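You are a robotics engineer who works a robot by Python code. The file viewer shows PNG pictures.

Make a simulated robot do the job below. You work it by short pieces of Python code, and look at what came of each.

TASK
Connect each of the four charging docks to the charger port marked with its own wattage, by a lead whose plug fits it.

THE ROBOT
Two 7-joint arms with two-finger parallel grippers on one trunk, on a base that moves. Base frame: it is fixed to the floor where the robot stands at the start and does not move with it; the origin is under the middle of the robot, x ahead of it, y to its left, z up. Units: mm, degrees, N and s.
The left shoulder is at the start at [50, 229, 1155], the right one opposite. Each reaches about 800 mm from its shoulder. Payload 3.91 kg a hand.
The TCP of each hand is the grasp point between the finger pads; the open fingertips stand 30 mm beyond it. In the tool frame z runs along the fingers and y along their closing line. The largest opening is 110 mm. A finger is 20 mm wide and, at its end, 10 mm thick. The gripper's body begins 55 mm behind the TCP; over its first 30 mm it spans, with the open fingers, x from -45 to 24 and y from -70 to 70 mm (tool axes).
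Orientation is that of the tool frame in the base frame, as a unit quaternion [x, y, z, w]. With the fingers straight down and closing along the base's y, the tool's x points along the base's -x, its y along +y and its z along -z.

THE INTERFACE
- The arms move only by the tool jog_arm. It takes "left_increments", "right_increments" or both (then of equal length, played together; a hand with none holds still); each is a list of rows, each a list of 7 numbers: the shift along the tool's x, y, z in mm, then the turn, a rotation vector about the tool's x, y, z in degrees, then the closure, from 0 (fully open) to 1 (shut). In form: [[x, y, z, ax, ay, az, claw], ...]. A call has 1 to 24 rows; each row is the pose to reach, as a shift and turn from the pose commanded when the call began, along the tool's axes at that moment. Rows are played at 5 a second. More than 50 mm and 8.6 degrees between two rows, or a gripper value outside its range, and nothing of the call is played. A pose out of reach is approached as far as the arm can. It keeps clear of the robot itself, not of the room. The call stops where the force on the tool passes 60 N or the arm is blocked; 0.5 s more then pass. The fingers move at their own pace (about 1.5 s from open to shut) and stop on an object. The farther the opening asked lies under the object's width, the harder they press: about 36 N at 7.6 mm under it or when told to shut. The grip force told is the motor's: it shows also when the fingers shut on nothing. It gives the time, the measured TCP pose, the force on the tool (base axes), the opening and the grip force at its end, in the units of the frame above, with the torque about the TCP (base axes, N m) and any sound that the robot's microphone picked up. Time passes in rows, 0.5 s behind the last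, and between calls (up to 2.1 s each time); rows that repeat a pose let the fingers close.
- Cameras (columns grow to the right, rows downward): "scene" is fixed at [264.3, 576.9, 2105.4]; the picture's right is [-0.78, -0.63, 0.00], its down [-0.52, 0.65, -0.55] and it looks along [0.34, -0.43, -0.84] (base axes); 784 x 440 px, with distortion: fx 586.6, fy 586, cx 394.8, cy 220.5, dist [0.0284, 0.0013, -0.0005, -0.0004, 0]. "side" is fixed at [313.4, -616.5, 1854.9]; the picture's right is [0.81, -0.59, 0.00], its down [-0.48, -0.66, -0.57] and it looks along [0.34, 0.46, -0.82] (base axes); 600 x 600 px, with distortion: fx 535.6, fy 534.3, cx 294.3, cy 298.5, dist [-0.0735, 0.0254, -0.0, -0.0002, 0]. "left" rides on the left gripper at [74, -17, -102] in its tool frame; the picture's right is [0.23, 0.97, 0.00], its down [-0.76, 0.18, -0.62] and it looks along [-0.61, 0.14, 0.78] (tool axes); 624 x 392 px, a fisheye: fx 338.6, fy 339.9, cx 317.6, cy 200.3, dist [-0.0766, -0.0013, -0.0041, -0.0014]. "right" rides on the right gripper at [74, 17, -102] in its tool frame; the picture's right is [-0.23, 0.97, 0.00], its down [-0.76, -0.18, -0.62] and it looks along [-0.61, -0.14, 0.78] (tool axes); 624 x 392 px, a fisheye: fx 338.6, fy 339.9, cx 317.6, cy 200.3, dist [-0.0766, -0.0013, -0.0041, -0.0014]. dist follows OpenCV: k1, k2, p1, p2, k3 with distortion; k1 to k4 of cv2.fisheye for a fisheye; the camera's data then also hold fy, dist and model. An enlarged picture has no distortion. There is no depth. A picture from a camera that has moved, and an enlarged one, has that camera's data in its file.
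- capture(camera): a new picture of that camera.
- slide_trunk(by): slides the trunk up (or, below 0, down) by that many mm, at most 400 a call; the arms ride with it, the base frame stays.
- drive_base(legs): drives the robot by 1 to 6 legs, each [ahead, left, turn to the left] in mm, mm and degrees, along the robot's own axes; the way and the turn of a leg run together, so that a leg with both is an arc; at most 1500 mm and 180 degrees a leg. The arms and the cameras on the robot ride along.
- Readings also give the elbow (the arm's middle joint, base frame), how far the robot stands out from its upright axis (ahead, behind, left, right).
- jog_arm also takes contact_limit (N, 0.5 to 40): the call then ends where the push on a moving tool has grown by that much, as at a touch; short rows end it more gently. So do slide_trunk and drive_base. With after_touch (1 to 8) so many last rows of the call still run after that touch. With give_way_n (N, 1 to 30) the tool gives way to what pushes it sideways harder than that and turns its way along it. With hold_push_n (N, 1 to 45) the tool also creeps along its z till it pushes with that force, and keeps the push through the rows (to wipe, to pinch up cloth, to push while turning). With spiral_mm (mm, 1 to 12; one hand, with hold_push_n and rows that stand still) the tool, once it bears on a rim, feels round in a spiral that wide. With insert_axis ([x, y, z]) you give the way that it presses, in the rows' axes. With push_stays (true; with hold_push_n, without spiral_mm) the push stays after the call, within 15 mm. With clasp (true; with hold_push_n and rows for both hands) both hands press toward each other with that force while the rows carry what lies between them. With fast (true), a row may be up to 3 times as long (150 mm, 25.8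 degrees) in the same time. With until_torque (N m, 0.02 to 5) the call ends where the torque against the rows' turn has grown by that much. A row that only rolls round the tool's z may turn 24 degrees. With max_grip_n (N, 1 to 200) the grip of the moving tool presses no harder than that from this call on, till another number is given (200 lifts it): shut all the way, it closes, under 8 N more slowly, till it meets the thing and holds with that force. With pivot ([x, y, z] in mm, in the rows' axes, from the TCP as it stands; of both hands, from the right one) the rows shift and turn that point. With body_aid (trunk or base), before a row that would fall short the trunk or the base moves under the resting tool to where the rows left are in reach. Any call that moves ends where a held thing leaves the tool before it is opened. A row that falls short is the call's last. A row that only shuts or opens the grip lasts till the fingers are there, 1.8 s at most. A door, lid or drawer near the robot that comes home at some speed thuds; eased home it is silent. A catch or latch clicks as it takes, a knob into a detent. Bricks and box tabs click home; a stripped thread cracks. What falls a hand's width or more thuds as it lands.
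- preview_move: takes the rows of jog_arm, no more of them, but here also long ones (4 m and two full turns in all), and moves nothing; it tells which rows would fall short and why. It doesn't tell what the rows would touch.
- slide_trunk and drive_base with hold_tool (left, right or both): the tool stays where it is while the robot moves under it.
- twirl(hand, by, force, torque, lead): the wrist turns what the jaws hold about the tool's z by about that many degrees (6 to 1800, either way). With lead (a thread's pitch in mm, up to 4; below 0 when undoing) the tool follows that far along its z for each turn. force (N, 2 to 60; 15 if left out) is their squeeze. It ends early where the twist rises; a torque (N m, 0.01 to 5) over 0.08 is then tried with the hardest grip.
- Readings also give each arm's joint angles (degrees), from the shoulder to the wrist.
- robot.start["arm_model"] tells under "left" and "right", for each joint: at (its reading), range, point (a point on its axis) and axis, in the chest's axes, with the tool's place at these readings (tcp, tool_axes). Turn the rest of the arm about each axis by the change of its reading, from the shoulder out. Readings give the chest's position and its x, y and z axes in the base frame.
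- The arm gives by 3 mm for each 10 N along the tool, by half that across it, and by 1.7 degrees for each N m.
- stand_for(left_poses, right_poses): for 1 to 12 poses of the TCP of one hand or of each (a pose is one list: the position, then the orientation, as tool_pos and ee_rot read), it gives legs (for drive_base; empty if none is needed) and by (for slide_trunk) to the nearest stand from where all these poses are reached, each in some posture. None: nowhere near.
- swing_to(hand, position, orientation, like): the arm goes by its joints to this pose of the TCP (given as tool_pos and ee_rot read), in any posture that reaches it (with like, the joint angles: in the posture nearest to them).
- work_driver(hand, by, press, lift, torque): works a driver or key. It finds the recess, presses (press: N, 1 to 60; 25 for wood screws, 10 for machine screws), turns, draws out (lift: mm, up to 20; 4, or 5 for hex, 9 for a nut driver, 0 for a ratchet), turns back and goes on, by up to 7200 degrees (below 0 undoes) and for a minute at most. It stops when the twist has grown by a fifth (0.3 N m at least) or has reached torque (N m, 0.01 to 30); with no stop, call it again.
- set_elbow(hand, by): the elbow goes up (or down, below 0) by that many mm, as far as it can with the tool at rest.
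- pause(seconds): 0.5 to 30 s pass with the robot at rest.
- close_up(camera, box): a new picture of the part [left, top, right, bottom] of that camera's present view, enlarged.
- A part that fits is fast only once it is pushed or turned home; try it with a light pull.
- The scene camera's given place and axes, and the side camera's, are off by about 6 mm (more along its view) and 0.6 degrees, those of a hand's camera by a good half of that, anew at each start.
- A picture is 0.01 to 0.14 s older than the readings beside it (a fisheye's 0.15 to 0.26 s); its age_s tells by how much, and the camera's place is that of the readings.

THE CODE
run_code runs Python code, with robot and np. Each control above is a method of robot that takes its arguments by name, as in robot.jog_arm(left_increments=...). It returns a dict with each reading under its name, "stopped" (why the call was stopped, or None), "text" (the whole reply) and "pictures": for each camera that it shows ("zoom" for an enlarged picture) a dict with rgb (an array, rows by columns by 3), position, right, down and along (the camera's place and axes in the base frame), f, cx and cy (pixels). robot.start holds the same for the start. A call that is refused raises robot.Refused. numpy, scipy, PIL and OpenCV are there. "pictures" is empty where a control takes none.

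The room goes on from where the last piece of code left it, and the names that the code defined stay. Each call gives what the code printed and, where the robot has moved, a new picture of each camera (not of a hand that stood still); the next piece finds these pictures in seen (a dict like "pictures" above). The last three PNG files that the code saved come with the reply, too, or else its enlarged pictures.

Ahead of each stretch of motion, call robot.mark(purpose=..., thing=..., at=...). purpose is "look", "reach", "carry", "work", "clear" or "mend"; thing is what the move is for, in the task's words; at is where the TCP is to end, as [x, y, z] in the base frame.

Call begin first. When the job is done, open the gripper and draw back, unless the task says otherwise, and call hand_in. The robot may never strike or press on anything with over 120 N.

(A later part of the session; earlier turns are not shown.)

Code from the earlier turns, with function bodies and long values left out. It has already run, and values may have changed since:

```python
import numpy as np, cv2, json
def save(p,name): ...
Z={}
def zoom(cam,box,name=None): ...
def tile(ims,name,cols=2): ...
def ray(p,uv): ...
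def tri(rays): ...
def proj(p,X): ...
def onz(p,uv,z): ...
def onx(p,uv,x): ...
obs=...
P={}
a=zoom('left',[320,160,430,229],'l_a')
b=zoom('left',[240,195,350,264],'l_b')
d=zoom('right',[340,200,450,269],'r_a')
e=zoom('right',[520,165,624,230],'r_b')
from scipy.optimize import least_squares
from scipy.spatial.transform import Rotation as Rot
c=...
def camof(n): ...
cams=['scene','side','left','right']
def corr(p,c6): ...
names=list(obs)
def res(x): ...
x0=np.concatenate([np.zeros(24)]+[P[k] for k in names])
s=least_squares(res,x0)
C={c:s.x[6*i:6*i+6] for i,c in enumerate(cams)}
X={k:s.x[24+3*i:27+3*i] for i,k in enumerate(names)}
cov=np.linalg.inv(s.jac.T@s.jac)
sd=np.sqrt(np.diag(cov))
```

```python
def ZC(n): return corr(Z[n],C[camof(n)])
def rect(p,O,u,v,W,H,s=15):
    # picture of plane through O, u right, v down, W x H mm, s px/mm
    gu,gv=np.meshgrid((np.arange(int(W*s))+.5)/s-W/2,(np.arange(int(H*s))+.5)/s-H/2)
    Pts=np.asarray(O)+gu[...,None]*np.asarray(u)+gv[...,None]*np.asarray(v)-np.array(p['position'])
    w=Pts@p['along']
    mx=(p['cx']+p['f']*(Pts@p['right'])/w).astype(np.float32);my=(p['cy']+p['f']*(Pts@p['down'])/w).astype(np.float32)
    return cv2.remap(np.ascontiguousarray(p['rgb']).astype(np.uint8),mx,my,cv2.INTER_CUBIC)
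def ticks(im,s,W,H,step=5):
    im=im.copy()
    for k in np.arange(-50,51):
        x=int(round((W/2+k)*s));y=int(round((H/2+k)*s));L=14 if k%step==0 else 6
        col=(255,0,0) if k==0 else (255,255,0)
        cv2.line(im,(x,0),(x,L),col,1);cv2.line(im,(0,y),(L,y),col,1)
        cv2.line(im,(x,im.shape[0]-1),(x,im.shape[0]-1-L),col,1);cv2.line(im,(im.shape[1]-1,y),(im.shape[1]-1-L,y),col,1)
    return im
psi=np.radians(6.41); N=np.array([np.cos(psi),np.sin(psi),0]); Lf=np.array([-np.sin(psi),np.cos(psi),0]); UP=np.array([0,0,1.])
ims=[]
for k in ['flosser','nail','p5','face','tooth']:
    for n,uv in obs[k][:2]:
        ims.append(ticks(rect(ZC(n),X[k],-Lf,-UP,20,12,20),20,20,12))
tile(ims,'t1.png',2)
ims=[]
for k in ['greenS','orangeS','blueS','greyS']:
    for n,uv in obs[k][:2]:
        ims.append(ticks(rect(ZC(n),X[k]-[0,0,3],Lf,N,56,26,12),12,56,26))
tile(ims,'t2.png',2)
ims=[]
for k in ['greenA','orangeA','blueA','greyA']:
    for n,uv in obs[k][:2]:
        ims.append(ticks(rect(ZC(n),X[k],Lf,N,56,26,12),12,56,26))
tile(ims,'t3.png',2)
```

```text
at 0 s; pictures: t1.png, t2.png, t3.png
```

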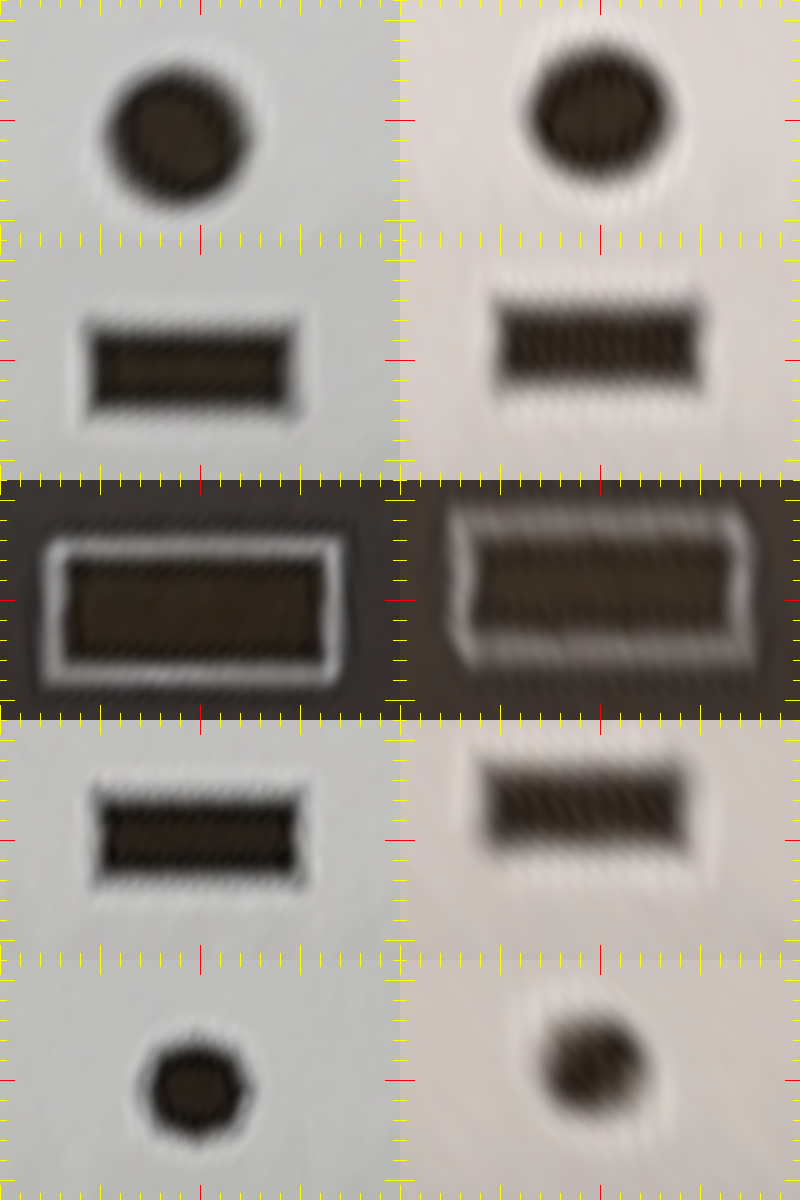

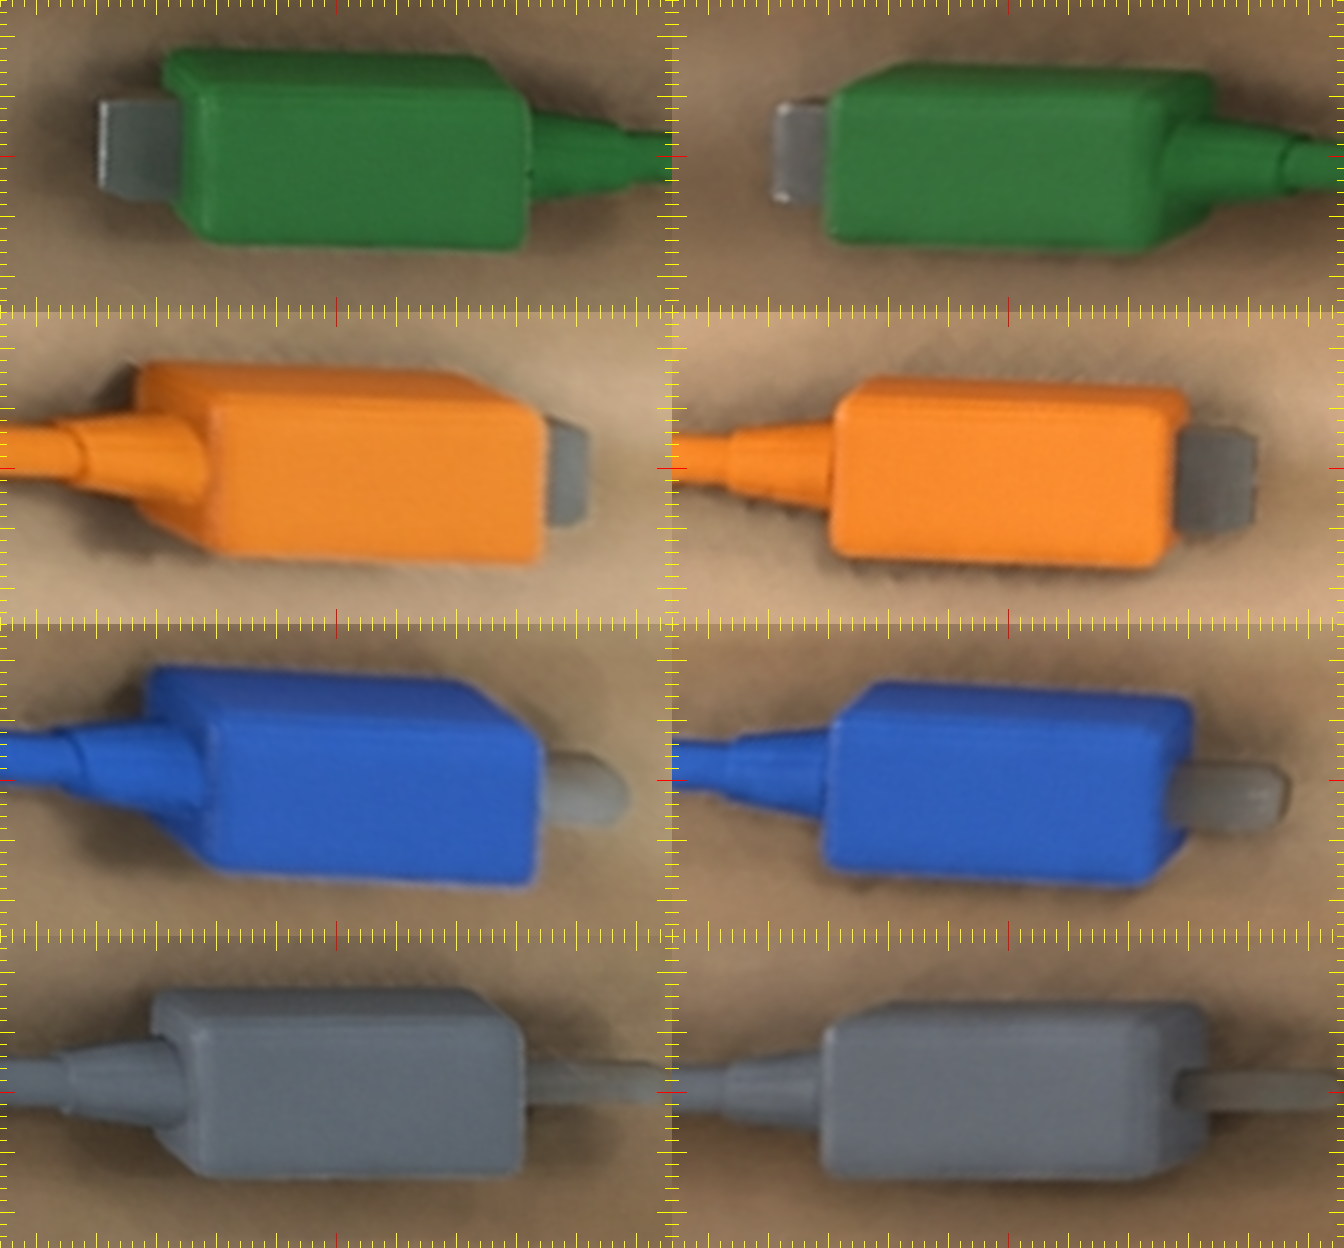

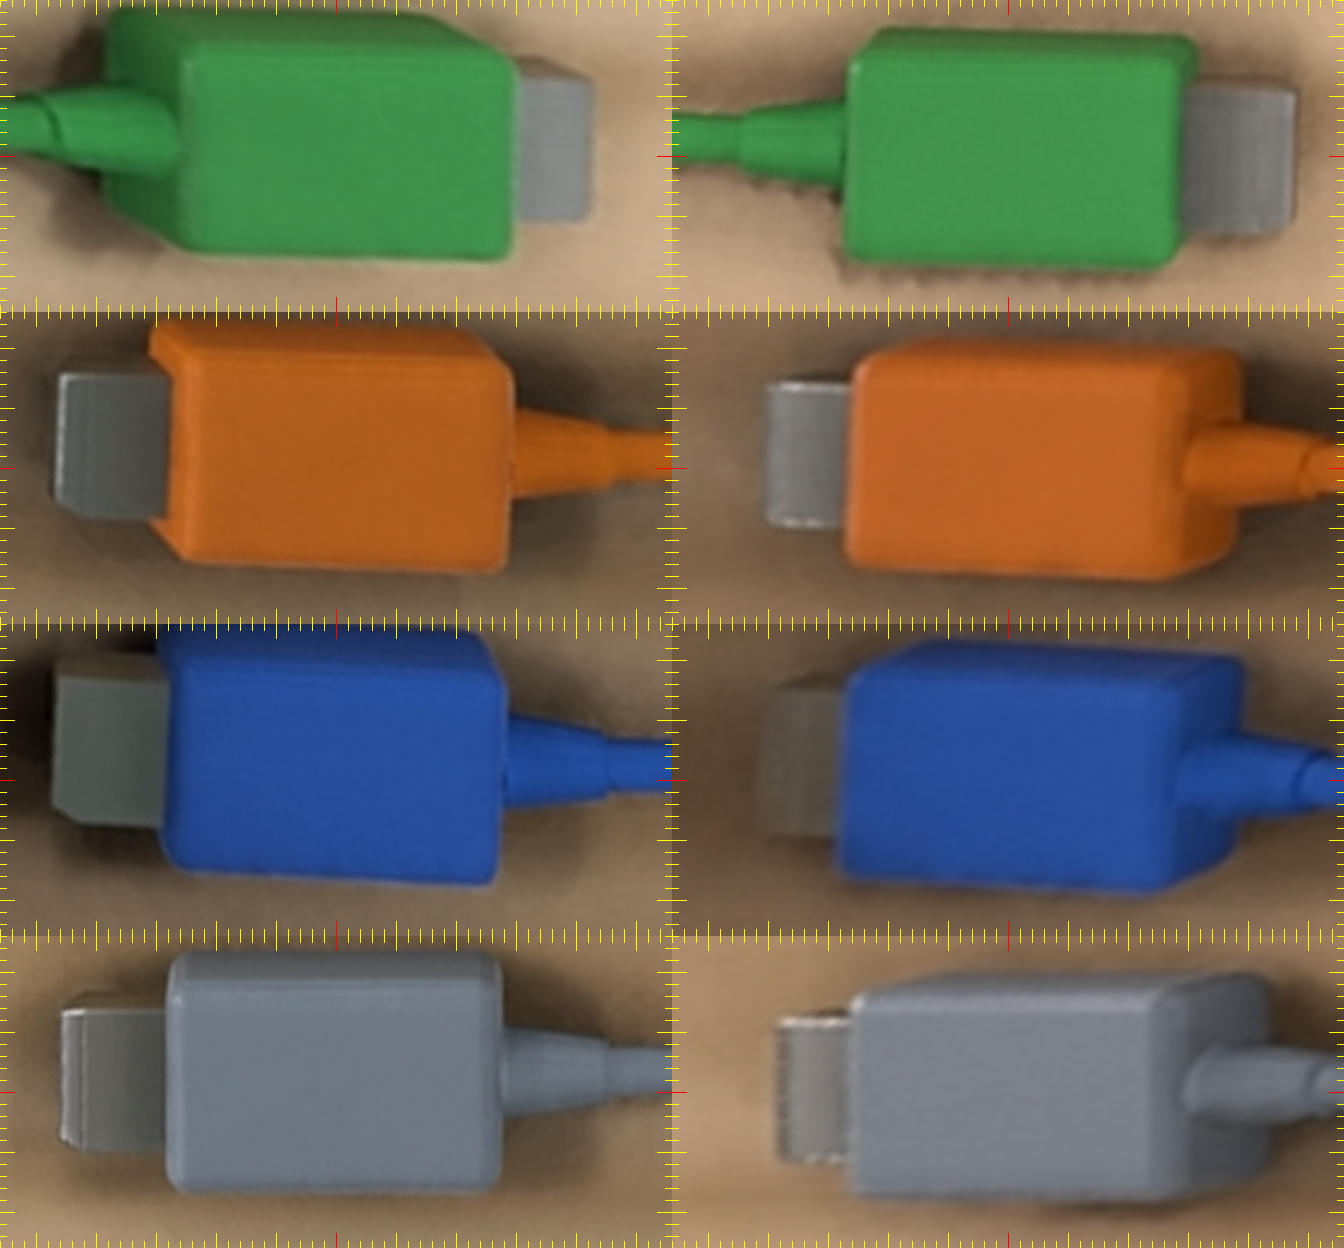

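```python
O=(X['p5']+X['p10'])/2; O[2]=0
ZT=859.2
def SD(p): p=np.asarray(p,float)-O; return np.array([p@Lf,p@N,p[2]])
def W(s,d,z): return O+s*Lf+d*N+z*UP
def projraw(p,Pts):
    v=np.asarray(Pts,float)-np.array(p['position'])
    x=v@p['right'];y=v@p['down'];w=v@p['along']
    if 'dist' not in p: return np.stack([p['cx']+p['f']*x/w,p['cy']+p['f']*y/w],-1)
    k=p['dist']
    if p.get('model')=='fisheye':
        r=np.hypot(x,y);th=np.arctan2(r,w);td=th*(1+k[0]*th**2+k[1]*th**4+k[2]*th**6+k[3]*th**8)
        return np.stack([p['cx']+p['f']*td*x/r,p['cy']+p['fy']*td*y/r],-1)
    x=x/w;y=y/w;r2=x*x+y*y;g=1+k[0]*r2+k[1]*r2**2+k[4]*r2**3
    return np.stack([p['cx']+p['f']*(x*g+2*k[2]*x*y+k[3]*(r2+2*x*x)),p['cy']+p['fy']*(y*g+k[2]*(r2+2*y*y)+2*k[3]*x*y)],-1)
def topmap(p,z=ZT+3,s0=400,s1=-750,d0=130,d1=-420,k=1.1):
    gs,gd=np.meshgrid(np.arange(s0,s1,-1/k),np.arange(d0,d1,-1/k))
    uv=projraw(p,O+gs[...,None]*Lf+gd[...,None]*N+z*UP).astype(np.float32)
    im=cv2.remap(np.ascontiguousarray(p['rgb']).astype(np.uint8),uv[...,0],uv[...,1],cv2.INTER_CUBIC)
    for s in range(-700,401,100):
        x=int((s0-s)*k);cv2.line(im,(x,0),(x,12),(255,255,0),1);cv2.putText(im,str(s),(x+2,24),0,.4,(255,255,0),1)
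        for d in range(-400,101,100):
            cv2.drawMarker(im,(x,int((d0-d)*k)),(255,255,0),0,7,1)
    for d in range(-400,101,100): cv2.putText(im,str(d),(4,int((d0-d)*k)-3),0,.4,(255,255,0),1)
    return im
S0=robot.start['pictures']
tile([topmap(corr(S0[c],C[c])) for c in('scene','side')],'t1.png',1)
for k in X: print(k,SD(X[k]))
def rayraw(p,uv):
    if 'dist' not in p: return ray(p,uv)
    K=np.array([[p['f'],0,p['cx']],[0,p['fy'],p['cy']],[0,0,1]])
    pt=np.array([[uv]],float)
    xy=(cv2.fisheye.undistortPoints(pt,K,np.array(p['dist'],float)) if p.get('model')=='fisheye' else cv2.undistortPoints(pt,K,np.array(p['dist'],float)))[0,0]
    d=p['along']+xy[0]*p['right']+xy[1]*p['down'];return np.array(p['position'],float),d/np.linalg.norm(d)
sc=corr(S0['scene'],C['scene']);sd_=corr(S0['side'],C['side'])
for nm,a,b in [('cap',(464,173),(360,354)),('ring',(404,156),(401,303)),('taptop',(483,91),(463,374)),('spout',(521,118),(418,424)),('flossertop',(218,214),(285,75)),('nailtop',(261,186),(323,117)),('facetop',(353,101),(430,204)),('toothtop',(378,44),(493,204))]:
    x,e=tri([rayraw(sc,a),rayraw(sd_,b)]);print(nm,SD(x),np.round(e,1))
for nm,a,b in [('flosserbodytop',('c_a',(218,68)),None)]: pass
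```

```text
flosser [284.28   0.2  904.27]
nail [164.67  -0.02 904.22]
p2 [ 62.94  -0.07 904.28]
p5 [ 20.98   0.08 904.23]
p10 [-20.98  -0.08 904.22]
p15 [-63.3   -0.15 904.21]
face [-164.86   -0.25  904.12]
tooth [-284.67    0.16  904.23]
greenA [ 305.73 -246.71  869.28]
orangeS [ 283.29 -291.43  869.18]
blueS [ 139.67 -153.64  869.08]
greenS [-165.69 -259.19  869.06]
orangeA [-187.97 -308.86  869.09]
greyS [-115.18 -339.3   868.97]
blueA [-330.92 -178.64  869.32]
greyA [-586.37 -339.49  869.35]
ch_top_fl [ 84.36  -0.9  945.11]
ch_top_fr [-86.41   2.39 945.22]
ch_top_bl [ 85.21  77.49 945.14]
ch_top_br [-85.64  78.53 945.13]
ch_bot_fl [ 85.2    2.02 888.61]
corner [ 348.2  -371.95  859.44]
cap [-249.83 -242.5   882.9 ] [1. 1.]
ring [-219.77  -77.57  876.86] [0.3 0.3]
taptop [-438.28 -185.47  989.09] [1.6 1.6]
spout [-440.02 -301.32  949.79] [1.8 1.8]
flossertop [ 285.81   33.6  1152.79] [1.1 1.1]
nailtop [ 164.08   40.26 1099.72] [1. 1.]
facetop [-164.06   30.99 1071.92] [1.8 1.8]
toothtop [-285.16   35.61 1157.09] [0.7 0.7]
at 0 s; pictures: t1.png
```

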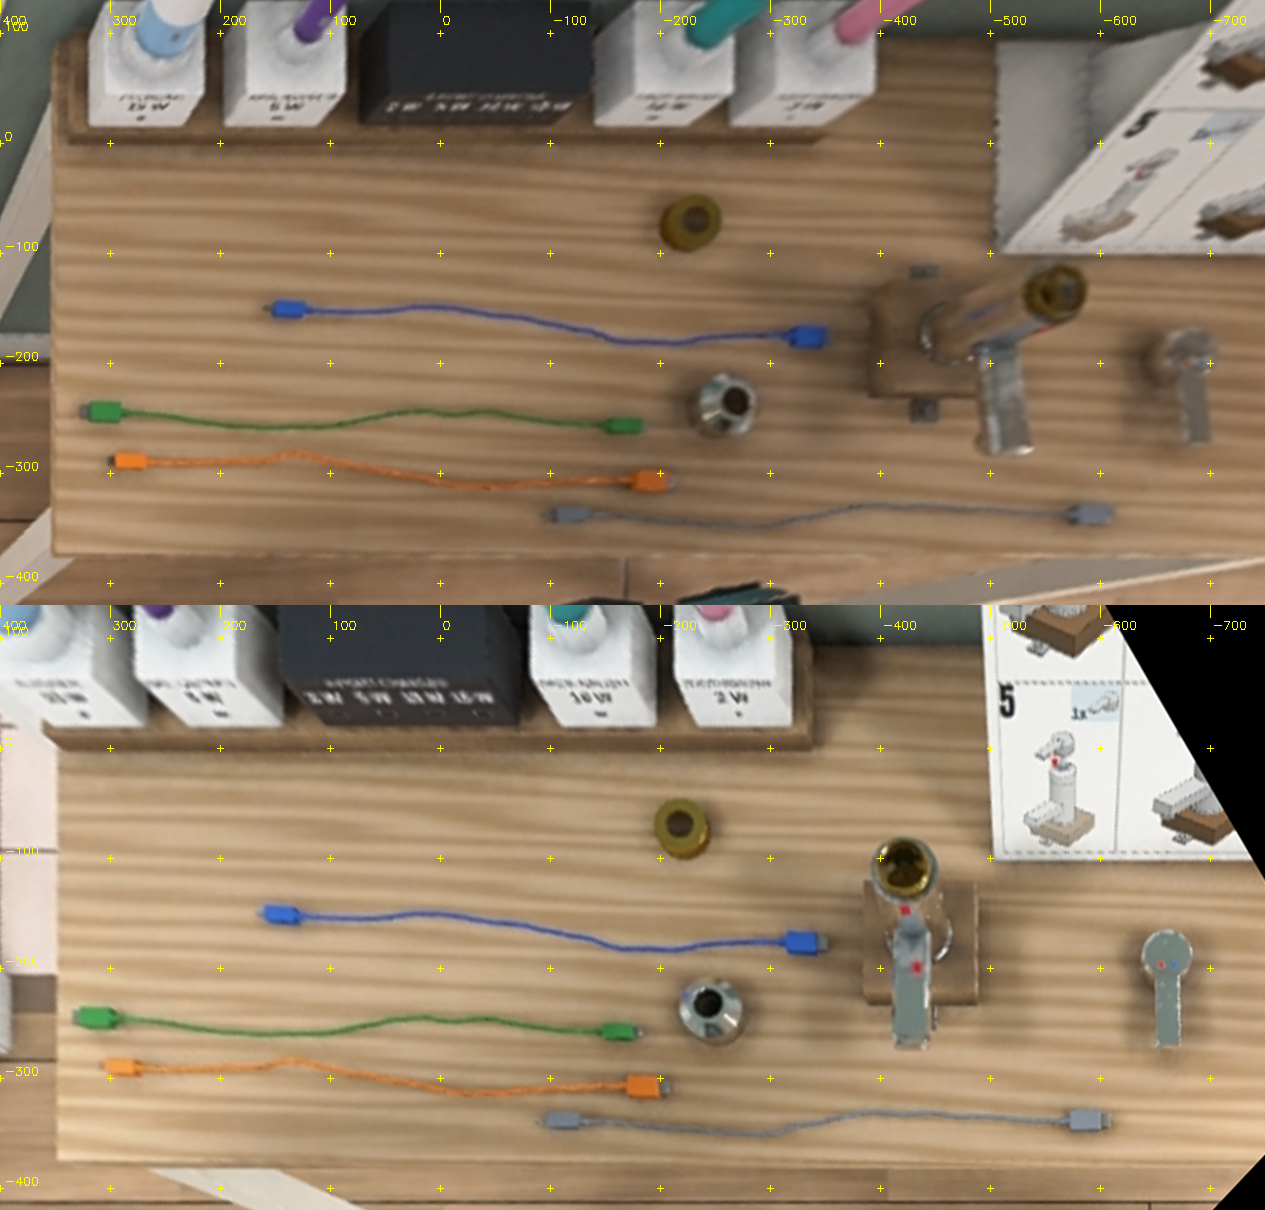

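```python
a=zoom('scene',[560,110,760,270],'c_h'); b=zoom('side',[0,60,180,250],'s_h'); c=zoom('scene',[440,160,784,440],'c_i');d=zoom('side',[0,260,300,600],'s_i')
tile([a['rgb'],c['rgb']],'t1.png',1); tile([b['rgb'],d['rgb']],'t2.png',2)
a=zoom('left',[90,90,250,250],'l_f1'); b=zoom('left',[400,140,560,300],'l_f2'); tile([a['rgb'],b['rgb']],'t3.png',2)
import inspect
print([m for m in dir(robot) if not m.startswith('_')])
```

```text
['Refused', 'start']
at 0 s; pictures: t1.png, t2.png, t3.png
```

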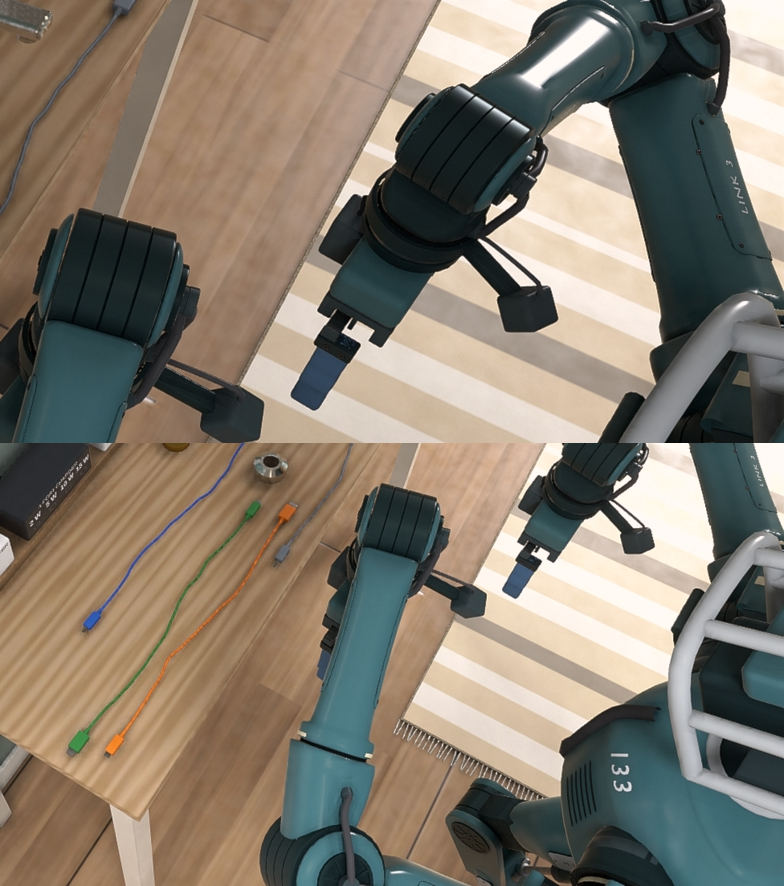

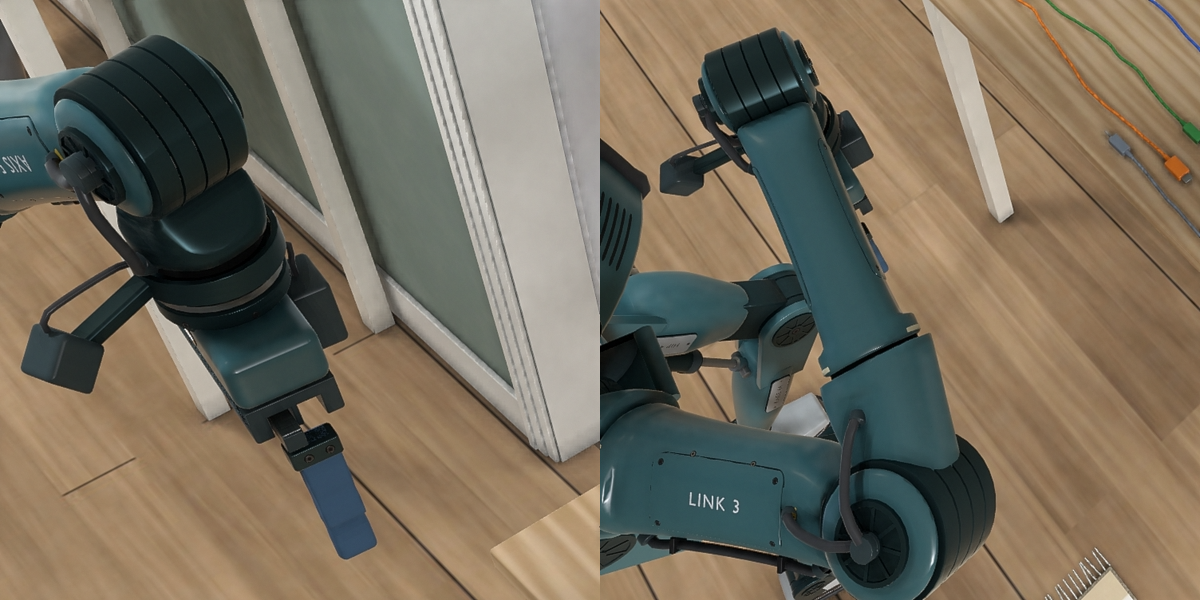

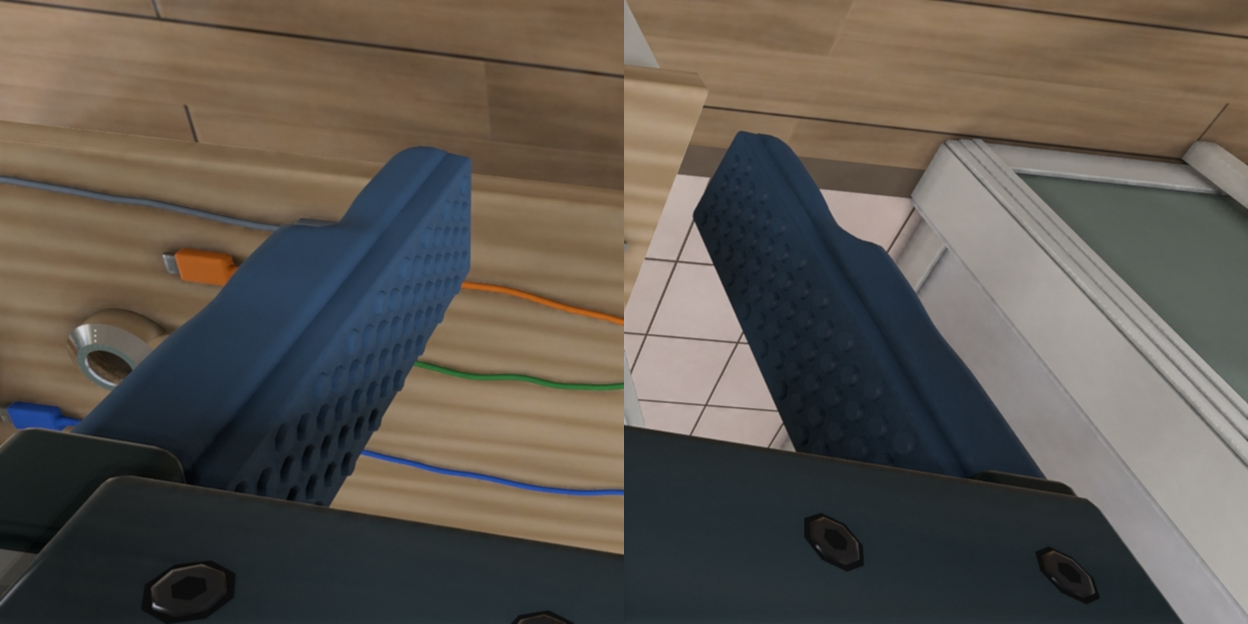

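```python
AM=robot.start['arm_model']
def fk(h,q,full=False):
    m=AM[h];R=np.eye(3);t=np.zeros(3);pts=[];axs=[]
    for i in range(7):
        p=np.array(m['point'][i]);a=np.array(m['axis'][i]);a=a/np.linalg.norm(a)
        pts.append(R@p+t);axs.append(R@a)
        Ri=Rot.from_rotvec(a*np.radians(q[i]-m['at'][i])).as_matrix()
        t=t+R@(p-Ri@p);R=R@Ri
    pos=R@np.array(m['tcp'])+t; Rt=R@np.array(m['tool_axes']).T
    return (pos,Rt,np.array(pts),np.array(axs)) if full else (pos,Rt)
def Rz(a): return Rot.from_euler('z',a,degrees=True).as_matrix()
def Rtool(yaw,tilt):
    # yaw: heading (base) in which the fingers lean; camera behind
    f=Rz(yaw)@np.array([1,0,0.]);t=np.radians(tilt)
    z=f*np.sin(t)-UP*np.cos(t);y=np.cross(UP,f);x=np.cross(y,z)
    return np.stack([x,y,z],1)
def ik(h,pos,R,q0,base,it=60,wq=None):
    # base: x,y,heading,chest z
    Rb=Rz(base[2]);pc=Rb.T@(pos-np.array([base[0],base[1],base[3]]));Rc=Rb.T@R
    q=np.array(q0,float);lo,hi=np.array(AM[h]['range']).T
    for _ in range(it):
        p,Rt,pts,axs=fk(h,q,True)
        e=np.concatenate([(pc-p)/300,Rot.from_matrix(Rc@Rt.T).as_rotvec()])
        if np.linalg.norm(e)<2e-4: break
        J=np.concatenate([np.cross(axs,p-pts).T/300,axs.T])
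        w=np.ones(7)
        for k in range(3):
            Jw=J*w; dq=np.degrees(w*(Jw.T@np.linalg.solve(Jw@Jw.T+1e-4*np.eye(6),e)))
            bad=((q+dq>hi-2)&(dq>0))|((q+dq<lo+2)&(dq<0))
            if not (bad&(w>0.5)).any(): break
            w[bad]=0.02
        dq*=min(1,15/np.abs(dq).max()); q=np.clip(q+dq,lo+1,hi-1)
    p,Rt,pts,axs=fk(h,q,True)
    return q,np.linalg.norm(pc-p),np.degrees(Rot.from_matrix(Rc@Rt.T).magnitude()),Rb@pts[3]+np.array([base[0],base[1],base[3]])
PSI=6.41
def pose_tip(s,d,z,yaw,tilt):
    R=Rtool(PSI+yaw,tilt);return W(s,d,z)-30*R[:,2],R
T=25
tasks={'right':[('blueA',-331,-179,-90),('p15',-63,-14,0),('greenS',-166,-259,-90),('face',-165,-14,0),('orangeA',-188,-309,-90),('p5',21,-14,0),('greyA',-586,-339,-90),('p2',63,-14,0),('greyS',-115,-339,90),('tooth',-285,-14,0)],
'left':[('blueS',140,-154,90),('flosser',284,-14,0),('greenA',306,-247,90),('p10',-21,-14,0),('orangeS',283,-291,90),('nail',165,-14,0)]}
def plan(base,T=25,verbose=True):
    out={}
    for h in tasks:
        q=np.array(AM[h]['at']);prev=None
        pc,Rc=fk(h,q);p0=Rz(base[2])@pc+np.array([base[0],base[1],base[3]]);R0=Rz(base[2])@Rc
        for nm,s,d,yaw in tasks[h]:
            p1,R1=pose_tip(s,d,ZT+6 if yaw else 905,yaw,T)
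            rv=Rot.from_matrix(R1@R0.T).as_rotvec();worst=0
            for u in np.linspace(0,1,13)[1:]:
                q,ep,er,el=ik(h,p0+(p1-p0)*u,Rot.from_rotvec(rv*u).as_matrix()@R0,q,base);worst=max(worst,ep+er*3)
            if verbose: print(h,nm,np.round(q),round(ep,1),round(er,1),round(worst,1),np.round(el))
            p0,R0=p1,R1
plan((300,-50,6.4,1155))
for h in tasks:
    pass
def P7(p,R): return [float(v) for v in p]+[float(v) for v in Rot.from_matrix(R).as_quat()]
r=robot.stand_for(left_poses=[P7(*pose_tip(s,d,ZT+6 if y else 905,y,T)) for n,s,d,y in tasks['left']],right_poses=[P7(*pose_tip(s,d,ZT+6 if y else 905,y,T)) for n,s,d,y in tasks['right']])
print(r['text'])
```

```text
right blueA [  84.   49.  -98.   98. -112.   97.  -39.] 0.0 0.0 0.0 [ 616. -466. 1129.]
right p15 [  88.   16.  -96.   70. -111.   69. -120.] 0.0 0.0 0.0 [ 684. -302. 1142.]
right greenS [  80.   29.  -95.  109. -106.  108.  -10.] 0.0 0.0 0.0 [ 664. -375. 1103.]
right face [  89.   30.  -97.   78. -109.   66. -127.] 0.0 0.0 0.0 [ 666. -380. 1146.]
right orangeA [  78.   35.  -96.  121. -106.  109.   -3.] 0.0 0.0 0.0 [ 650. -405. 1100.]
right p5 [  87.    1.  -96.   57. -111.   70. -119.] 0.0 0.0 0.0 [ 681. -223. 1137.]
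right greyA [  87.   98. -105.  110. -120.   81.  -71.] 0.0 0.0 0.1 [ 388. -582. 1151.]
right p2 [  87.   -8.  -96.   47. -110.   70. -121.] 0.0 0.0 0.1 [ 670. -178. 1135.]
right greyS [ 121.   38. -146.  136. -107.   23. -171.] 22.9 4.4 36.1 [ 618. -430. 1268.]
right tooth [ 109.   37. -132.   78.  -85.   44. -140.] 0.0 0.0 31.0 [ 639. -420. 1225.]
left blueS [  93.   15. -111.   81.  -95.   93.  -25.] 0.0 0.0 0.0 [ 619.  280. 1162.]
left flosser [  98.   43. -112.   78.  -97.   54. -140.] 0.0 0.0 0.0 [ 540.  405. 1180.]
left greenA [  98.   50. -118.  114. -105.   91.  -24.] 0.0 0.0 0.0 [ 511.  430. 1176.]
left p10 [  92.   -0. -106.   57. -102.   65. -118.] 0.0 0.0 0.0 [ 634.  198. 1162.]
left orangeS [  98.   49. -118.  123. -105.   93.  -15.] 0.0 0.0 0.1 [ 513.  429. 1176.]
left nail [  97.   29. -112.   78. -101.   58. -125.] 0.0 0.0 0.0 [ 588.  345. 1184.]
legs: [[375.0, 0.0, 0.0]]
by: 0.0
at 0 s; pictures: scene, side
```

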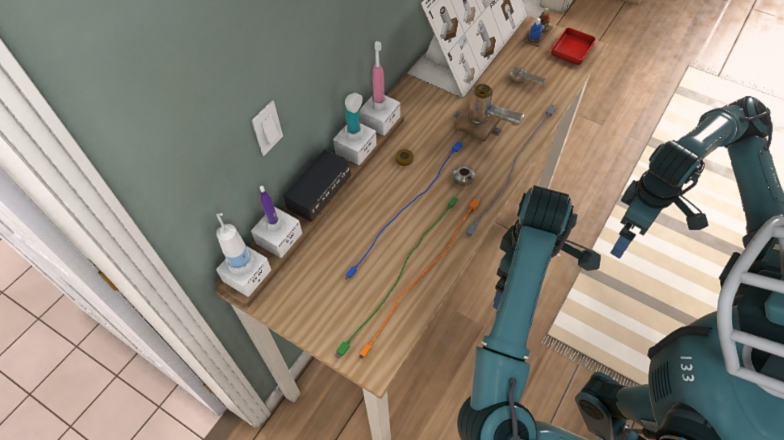

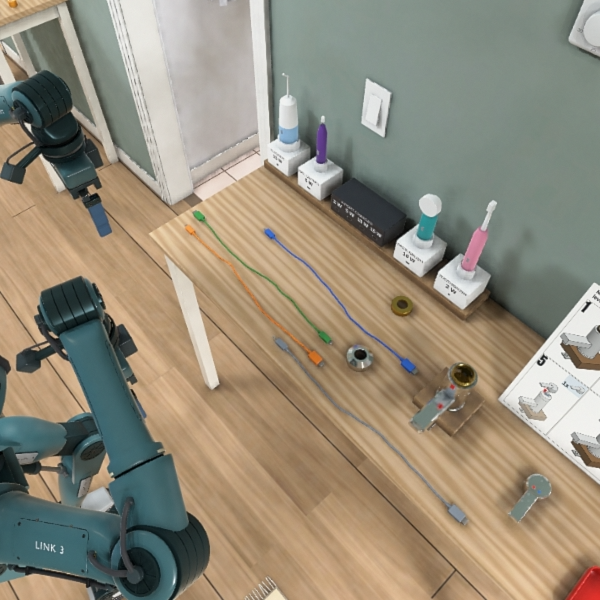

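```python
def feas(h,pos,R,base,seed):
    # best margin over elbow swivel in the present wrist branch
    lo,hi=np.array(AM[h]['range']).T;best=-99;bq=None
    for sd in seed:
        q,ep,er,el=ik(h,pos,R,sd,base,40)
        if ep<1 and er<.5:
            m=min((q-lo).min(),(hi-q).min())
            if m>best: best,bq=m,q
        elif -ep-er>best: best,bq=-ep-er,q
    return best,bq
seeds=[[88,30,-96,80,-105,70,-110],[110,40,-80,100,-80,80,-120],[85,40,-98,110,-108,95,-30],[120,20,-70,110,-60,70,-150]]
T=18
for base in [(300,-50,6.4,1155),(260,-80,6.4,1155),(280,-150,6.4,1155),(270,-100,0,1155),(270,-100,15,1155),(280,-120,6.4,1200)]:
    print(base,[(nm,int(feas(h,*pose_tip(s,d,ZT+6 if y else 905,y,T),base,seeds)[0])) for h in tasks for nm,s,d,y in tasks[h]])
for uv in [(206,386),(219,385),(214,390)]: print('leg foot',onz(sd_,uv,0) if False else (lambda o,d:o+d*(0-o[2])/d[2])(*rayraw(sd_,uv)))
# finger corners in the left camera
pl=np.array(robot.start['left_tool_pos']);Rl=Rot.from_quat(robot.start['left_ee_rot']).as_matrix()
for n,t,uv in [('l_f1',(10,-55,30),(471,157)),('l_f1',(-10,-55,30),(470,273)),('l_f2',(10,55,30),(114,131)),('l_f2',(-10,55,30),(70,215))]:
    print(proj(Z[n],pl+Rl@np.array(t)),uv,Z[n]['f'])
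a=zoom('right',[110,140,260,290],'r_f1'); b=zoom('right',[400,90,550,240],'r_f2'); tile([a['rgb'],b['rgb']],'t3.png',2)
```

```text
(300, -50, 6.4, 1155) [('blueA', 27), ('p15', 35), ('greenS', 24), ('face', 38), ('orangeA', 20), ('p5', 19), ('greyA', 36), ('p2', 9), ('greyS', -16), ('tooth', 24), ('blueS', 25), ('flosser', 24), ('greenA', 23), ('p10', 19), ('orangeS', 19), ('nail', 38)]
(260, -80, 6.4, 1155) [('blueA', 27), ('p15', 20), ('greenS', 25), ('face', 29), ('orangeA', 24), ('p5', -13), ('greyA', 34), ('p2', -37), ('greyS', -22), ('tooth', 17), ('blueS', 26), ('flosser', 10), ('greenA', 26), ('p10', 11), ('orangeS', 24), ('nail', 25)]
(280, -150, 6.4, 1155) [('blueA', 29), ('p15', 3), ('greenS', 26), ('face', 29), ('orangeA', 24), ('p5', -54), ('greyA', 28), ('p2', -90), ('greyS', -7), ('tooth', 28), ('blueS', 27), ('flosser', 2), ('greenA', 29), ('p10', 31), ('orangeS', 26), ('nail', 20)]
(270, -100, 0, 1155) [('blueA', 27), ('p15', -7), ('greenS', 23), ('face', 23), ('orangeA', 24), ('p5', -63), ('greyA', 34), ('p2', -99), ('greyS', -22), ('tooth', 15), ('blueS', 26), ('flosser', 14), ('greenA', 26), ('p10', 34), ('orangeS', 22), ('nail', 30)]
(270, -100, 15, 1155) [('blueA', 26), ('p15', 37), ('greenS', 24), ('face', 40), ('orangeA', 23), ('p5', 19), ('greyA', 31), ('p2', -4), ('greyS', -6), ('tooth', 28), ('blueS', 27), ('flosser', -9), ('greenA', 27), ('p10', -14), ('orangeS', 25), ('nail', 14)]
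(280, -120, 6.4, 1200) [('blueA', 30), ('p15', 14), ('greenS', 27), ('face', 34), ('orangeA', 27), ('p5', -30), ('greyA', 34), ('p2', -67), ('greyS', -1), ('tooth', 26), ('blueS', 29), ('flosser', 7), ('greenA', 31), ('p10', 25), ('orangeS', 29), ('nail', 24)]
leg foot [554.79 308.76   0.  ]
leg foot [597.33 283.46   0.  ]
leg foot [571.01 276.63   0.  ]
[449.95 157.76] (471, 157) 897.1
[451.81 272.04] (470, 273) 897.1
[ 86.75 123.97] (114, 131) 847.5
[ 41.01 211.55] (70, 215) 847.5
at 0 s; pictures: t3.png
```

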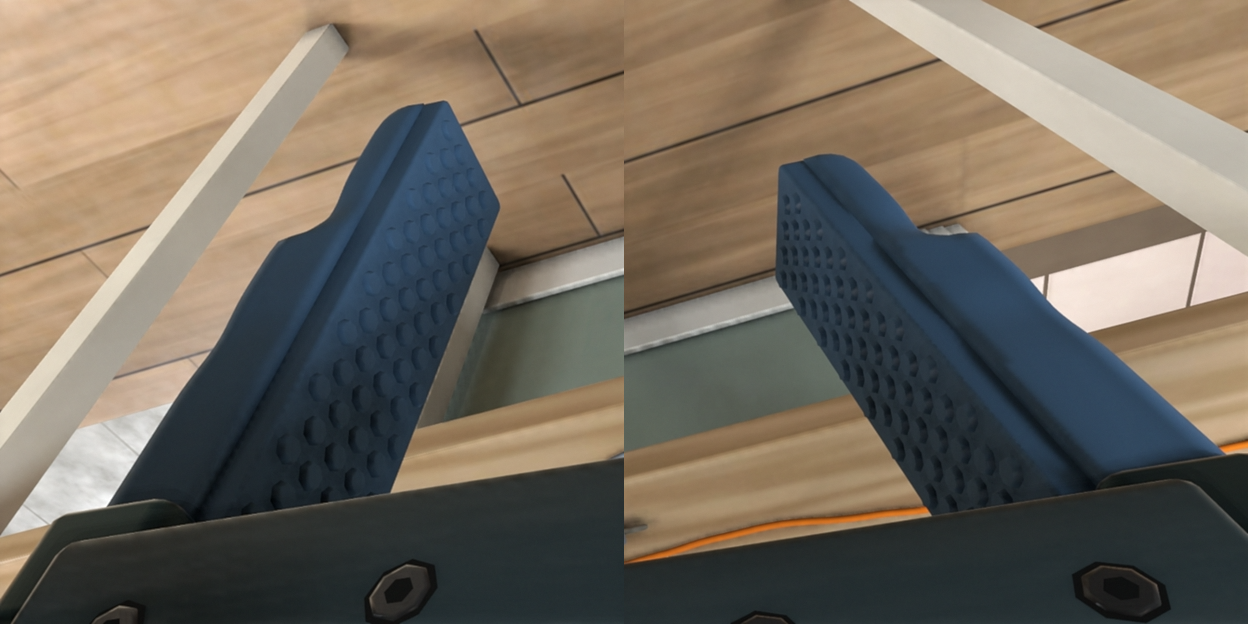

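```python
def mount(h):
    sg=1 if h=='left' else -1
    al=np.array([-0.6066,0.1408*sg,0.7824]);al/=np.linalg.norm(al)
    rt=np.array([0.2261*sg,0.9741,0]);rt-=al*(al@rt);rt/=np.linalg.norm(rt)
    return {'position':np.array([74,-17.*sg,-102]),'right':rt,'down':np.cross(al,rt),'along':al}
def tcam(h,p,c6=None):
    q=dict(p);q.update(mount(h));return corr(q,HC[h] if c6 is None else c6)
fobs={'left':[('l_f1',(1,-1),(471,157)),('l_f1',(-1,-1),(470,273)),('l_f2',(1,1),(114,131)),('l_f2',(-1,1),(70,215))],
'right':[('r_f1',(1,-1),(443,101)),('r_f1',(-1,-1),(499,207)),('r_f2',(1,1),(154,166)),('r_f2',(-1,1),(152,280))]}
def resf(x):
    r=[];g=x[12:]
    for i,h in enumerate(fobs):
        c=x[6*i:6*i+6];r+=list(c[:3]/2.3)+list(c[3:]/0.25)
        for n,sg,uv in fobs[h]:
            r+=list((proj(tcam(h,Z[n],c),[sg[0]*g[0],sg[1]*g[1],g[2]])-uv)/1.5)
    r+=list((g-[10,55,30])/[.5,.3,.3]);return np.array(r)
s=least_squares(resf,np.r_[np.zeros(12),10,55,30]);print(s.x,s.cost);print(s.fun)
HC={'left':s.x[:6].copy(),'right':s.x[6:12].copy()}
for h in HC: print(h,tcam(h,Z['l_f1'])['position'])
from scipy.interpolate import PchipInterpolator, CubicSpline
LAST=dict(robot.start); CMD={}; CLAW={'left':0.,'right':0.}
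def meas(h,r=None):
    r=r or LAST; return np.array(r[h+'_tool_pos'],float),Rot.from_quat(r[h+'_ee_rot']).as_matrix()
for h in ('left','right'): CMD[h]=meas(h)
def cl(op): return float(np.clip(1-op/110.,0,1))
def path(h,wps,step=40,astep=7.0,ease=True,n=None):
    # wps: list of (pos,R,claw); a smooth curve from the commanded pose through them
    p0,R0=CMD[h];ps=[p0]+[np.asarray(w[0],float) for w in wps];Rs=[R0]+[w[1] for w in wps];cs=[CLAW[h]]+[w[2] for w in wps]
    rv=[Rot.from_matrix(R@R0.T).as_rotvec() for R in Rs]
    L=[0]
    for i in range(1,len(ps)):
        L.append(L[-1]+max(np.linalg.norm(ps[i]-ps[i-1])/step,np.degrees(Rot.from_matrix(Rs[i]@Rs[i-1].T).magnitude())/astep,0.3))
    f=PchipInterpolator(L,np.c_[np.array(ps),np.array(rv),cs])
    u=np.linspace(0,L[-1],400);v=f(u)
    ds=np.maximum(np.maximum(np.linalg.norm(np.diff(v[:,:3],axis=0),axis=1)/step,np.degrees(np.linalg.norm(np.diff(v[:,3:6],axis=0),axis=1))/astep),1e-4)
    S=np.r_[0,np.cumsum(ds)]
    if n is None: n=int(np.ceil(S[-1]+(1.5 if ease else 0)))
    w=np.ones(n)
    if ease and n>=3:
        w[0]=.55;w[-1]=.35
        if n>=5:w[-2]=.75
    t=np.cumsum(w)/w.sum()*S[-1];v=f(np.interp(t,S,u))
    return [(x[:3],Rot.from_rotvec(x[3:6]).as_matrix()@R0,float(np.clip(x[6],0,1))) for x in v]
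def torows(h,poses):
    p0,R0=CMD[h]
    return [[float(a) for a in np.r_[R0.T@(p-p0),np.degrees(Rot.from_matrix(R0.T@R).as_rotvec()),c]] for p,R,c in poses]
def tipof(h,src=None):
    p,R=src or meas(h); return SD(p+30*R[:,2])
def ypr(R):
    y=R[:,1];yaw=np.degrees(np.arctan2(-y[0],y[1]));f=Rz(yaw)@np.array([1,0,0.])
    return np.array([(yaw-PSI+180)%360-180,np.degrees(np.arctan2(R[:,2]@f,-R[2,2])),np.degrees(np.arcsin(y[2]))])
def report(r,hs=('left','right')):
    print('t',r['time'],'stopped',r['stopped'])
    for h in hs:
        print(' ',h,'tip',tipof(h),'cmd',tipof(h,CMD[h]),'ypr',ypr(meas(h)[1]),'F(s,d,z)',np.array([np.dot(r[h+'_ft_force'],a) for a in (Lf,N,UP)]),'op',r[h+'_opening'],'grip',r[h+'_grip_force'],'q',r[h+'_joint angles'])
    ex=[l for l in r['text'].split('\n') if not any(l.startswith(k) for k in ('time','left_','right_','trunk tr','stands out','chest axes'))]
    print('  ',' | '.join(ex))
def play(left=None,right=None,quiet=False,**kw):
    global LAST
    ps={h:list(p) for h,p in (('left',left),('right',right)) if p}
    n=max(len(p) for p in ps.values())
    for h in ps: ps[h]+= [ps[h][-1]]*(n-len(ps[h]))
    k=int(np.ceil(n/24));m=int(np.ceil(n/k))
    for i in range(0,n,m):
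        r=robot.jog_arm(**{h+'_increments':torows(h,ps[h][i:i+m]) for h in ps},**kw);LAST=r
        bad=False
        for h in ps:
            p,R,c=ps[h][i:i+m][-1];pm,Rm=meas(h)
            if r['stopped'] or np.linalg.norm(pm-p)>6 or any(kk in kw for kk in ('hold_push_n','give_way_n')):
                CMD[h]=(pm,Rm);bad=bad or bool(r['stopped']) or not any(kk in kw for kk in ('hold_push_n','give_way_n'))
            else: CMD[h]=(p,R)
            CLAW[h]=c
        if bad: print('!! deviation/stop');break
    if not quiet: report(r,tuple(ps))
    return r
def preview(left=None,right=None):
    ps={h:list(p) for h,p in (('left',left),('right',right)) if p}
    n=max(len(p) for p in ps.values())
    for h in ps: ps[h]+= [ps[h][-1]]*(n-len(ps[h]))
    idx=np.unique(np.linspace(0,n-1,min(n,24)).round().astype(int))
    print(robot.preview_move(**{h+'_increments':torows(h,[ps[h][i] for i in idx]) for h in ps})['text'])
def WP(s,d,z,yaw,tilt,op): 
    p,R=pose_tip(s,d,z,yaw,tilt);return (p,R,cl(op))
# where the hands will be after the drive
for h in CMD:
    p=Rz(6.4)@CMD[h][0]+[310,-50,0];print(h,SD(p))
```

```text
[-1.69 -0.53  3.3   0.07  0.01 -0.18 -3.97  0.92  2.52 -0.09 -0.15 -0.09  9.67 55.28 29.93] 8.579238560212247
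[-0.74 -0.23  1.44  0.28  0.03 -0.7  -0.26  1.42  0.27 -1.08  0.95 -0.81 -1.11  0.3  -1.72  0.4   1.1  -0.35 -0.6  -0.36  0.45 -0.23 -0.31  0.51
  0.27 -0.48 -0.66  0.29 -0.67  0.92 -0.24]
left [ 72.02 -18.28 -99.09]
right [  72.67   12.62 -100.6 ]
left [  97.5  -235.72 1236.2 ]
right [-175.88 -336.97 1146.5 ]
at 0 s; pictures: none, as the robot has not moved
```

```python
robot.mark(purpose='reach',thing='blue lead',at=[float(v) for v in Rz(6.4)@CMD['right'][0]+[310,-50,0]])
r=robot.drive_base(legs=[[308,-56,6.4]]);LAST=r
for h in CMD: CMD[h]=meas(h)
print(r['text'])
```

```text
time: 2.4
left_tool_pos: [695.5, 102.0, 1235.9]
left_ee_rot: [-0.054, 0.999, 0.0, 0.0]
left_ft_force: [0.4, -0.8, -0.6]
left_wrist_torque: [0.02, -0.01, 0.01]
left_opening: 110.1
left_grip_force: 0.1
left_joint angles: [118.5, 26.3, -77.4, 88.5, -62.8, 114.2, -109.0]
left_elbow: [563.1, 341.2, 1293.5]
right_tool_pos: [626.7, -183.1, 1145.6]
right_ee_rot: [-0.054, 0.999, 0.0, 0.0]
right_ft_force: [0.2, 0.6, 0.3]
right_wrist_torque: [0.04, -0.02, 0.03]
right_opening: 109.8
right_grip_force: 0.1
right_joint angles: [108.3, 49.4, -70.7, 125.0, -59.8, 108.9, -97.2]
right_elbow: [606.0, -463.9, 1228.5]
trunk travel left (down, up): [-375.0, 128.0]
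robot x, y, heading: [302.0, -41.4, 6.4]
stands out: [450.0, 295.0, 416.0, 518.0]
chest position: [304.2, -41.4, 1154.9]
chest axes: [[0.9941, 0.1086, -0.0003], [-0.1086, 0.9941, 0.0], [0.0003, 0.0, 1.0]]
at 2 s; pictures: scene, right, left, side
```

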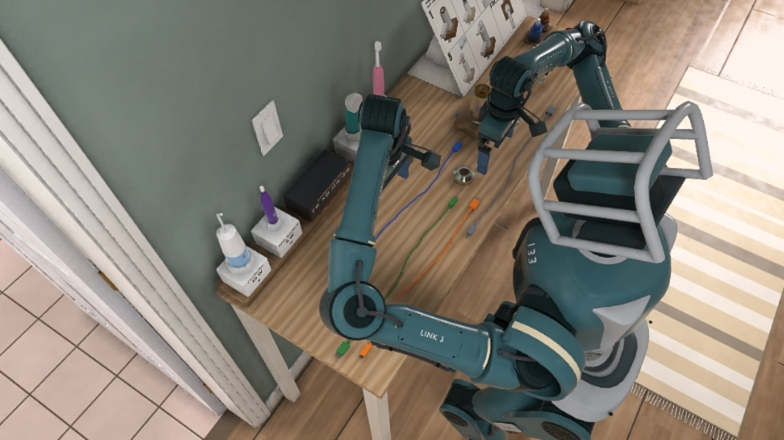

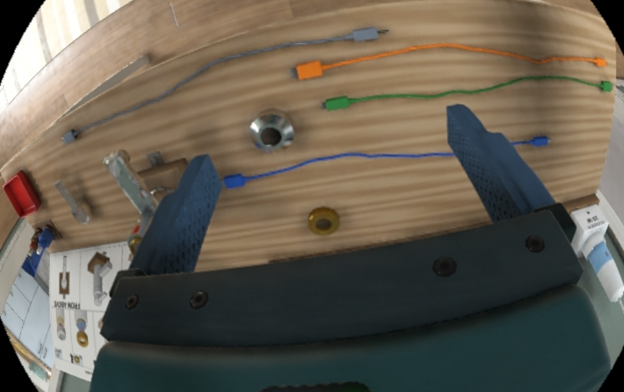

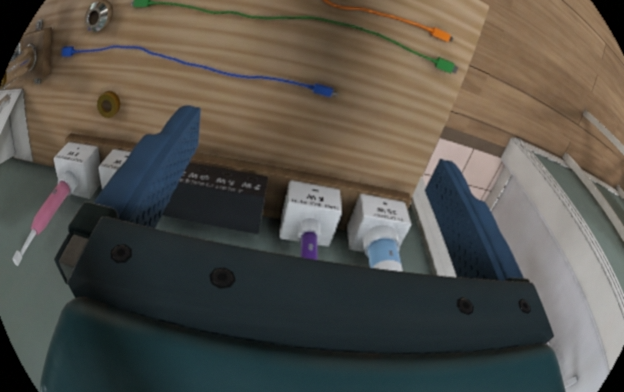

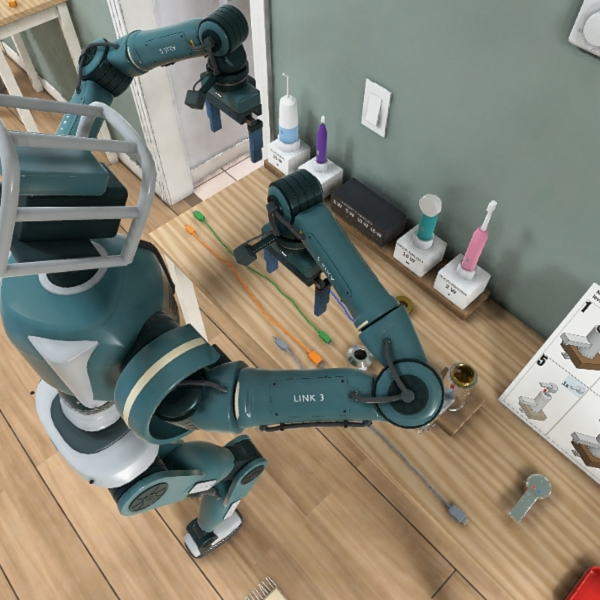

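```python
def toolpose(h,p):
    # tool pose: mean of the reading and of what the picture's camera place implies
    pm,Rm=meas(h);m=mount(h)
    Mc=np.stack([p['right'],p['down'],p['along']],1);Mm=np.stack([m['right'],m['down'],m['along']],1)
    Rc=Rot.from_matrix(Mc@Mm.T);R=Rot.concatenate([Rc,Rot.from_matrix(Rm)]).mean().as_matrix()
    pc=np.array(p['position'])-R@m['position']
    return (pm+pc)/2,R
def wcam(h,p,tp=None):
    pos,R=tp or toolpose(h,p);q=tcam(h,p)
    q['position']=pos+R@q['position']
    for k in('right','down','along'): q[k]=R@q[k]
    q['tp']=(pos,R);return q
def rawcam(h):
    p=dict(robot.start['pictures'][h]);pos,R=meas(h);q=tcam(h,p)
    q['position']=pos+R@q['position']
    for k in('right','down','along'): q[k]=R@q[k]
    return q
def look(h,Xw,half=None,px=None):
    if h in('left','right'):
        q=rawcam(h);Wd,Ht=624,392
    else:
        q=corr(S0[h],C[h]);Ht,Wd=q['rgb'].shape[:2]
    u,v=projraw(q,Xw)
    if px is None: px=max(half*q['f']/np.linalg.norm(Xw-q['position']),25)
    hx=px; hy=px*0.56 if h=='scene' else px
    box=[int(max(0,u-hx)),int(max(0,v-hy)),int(min(Wd,u+hx)),int(min(Ht,v+hy))]
    z=zoom(h,box)
    return wcam(h,z) if h in('left','right') else corr(z,C[h])
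V1={}
ims=[]
for h,k in [('left','blueS'),('right','blueS'),('left','blueA'),('right','blueA'),('left','greenA'),('right','greenS'),('left','orangeS'),('right','orangeA')]:
    V1[h,k]=look(h,X[k],45);ims.append(ticks(rect(V1[h,k],X[k],Lf,N,56,26,12),12,56,26))
tile(ims,'t1.png',2)
ims=[]
for h,k in [('left','flosser'),('left','nail'),('left','p2'),('left','p5'),('left','tooth'),('right','flosser')]:
    V1[h,k]=look(h,X[k],50);ims.append(ticks(rect(V1[h,k],X[k],-Lf,-UP,30,24,15),15,30,24))
tile(ims,'t2.png',2)
```

```text
at 2 s; pictures: t1.png, t2.png
```

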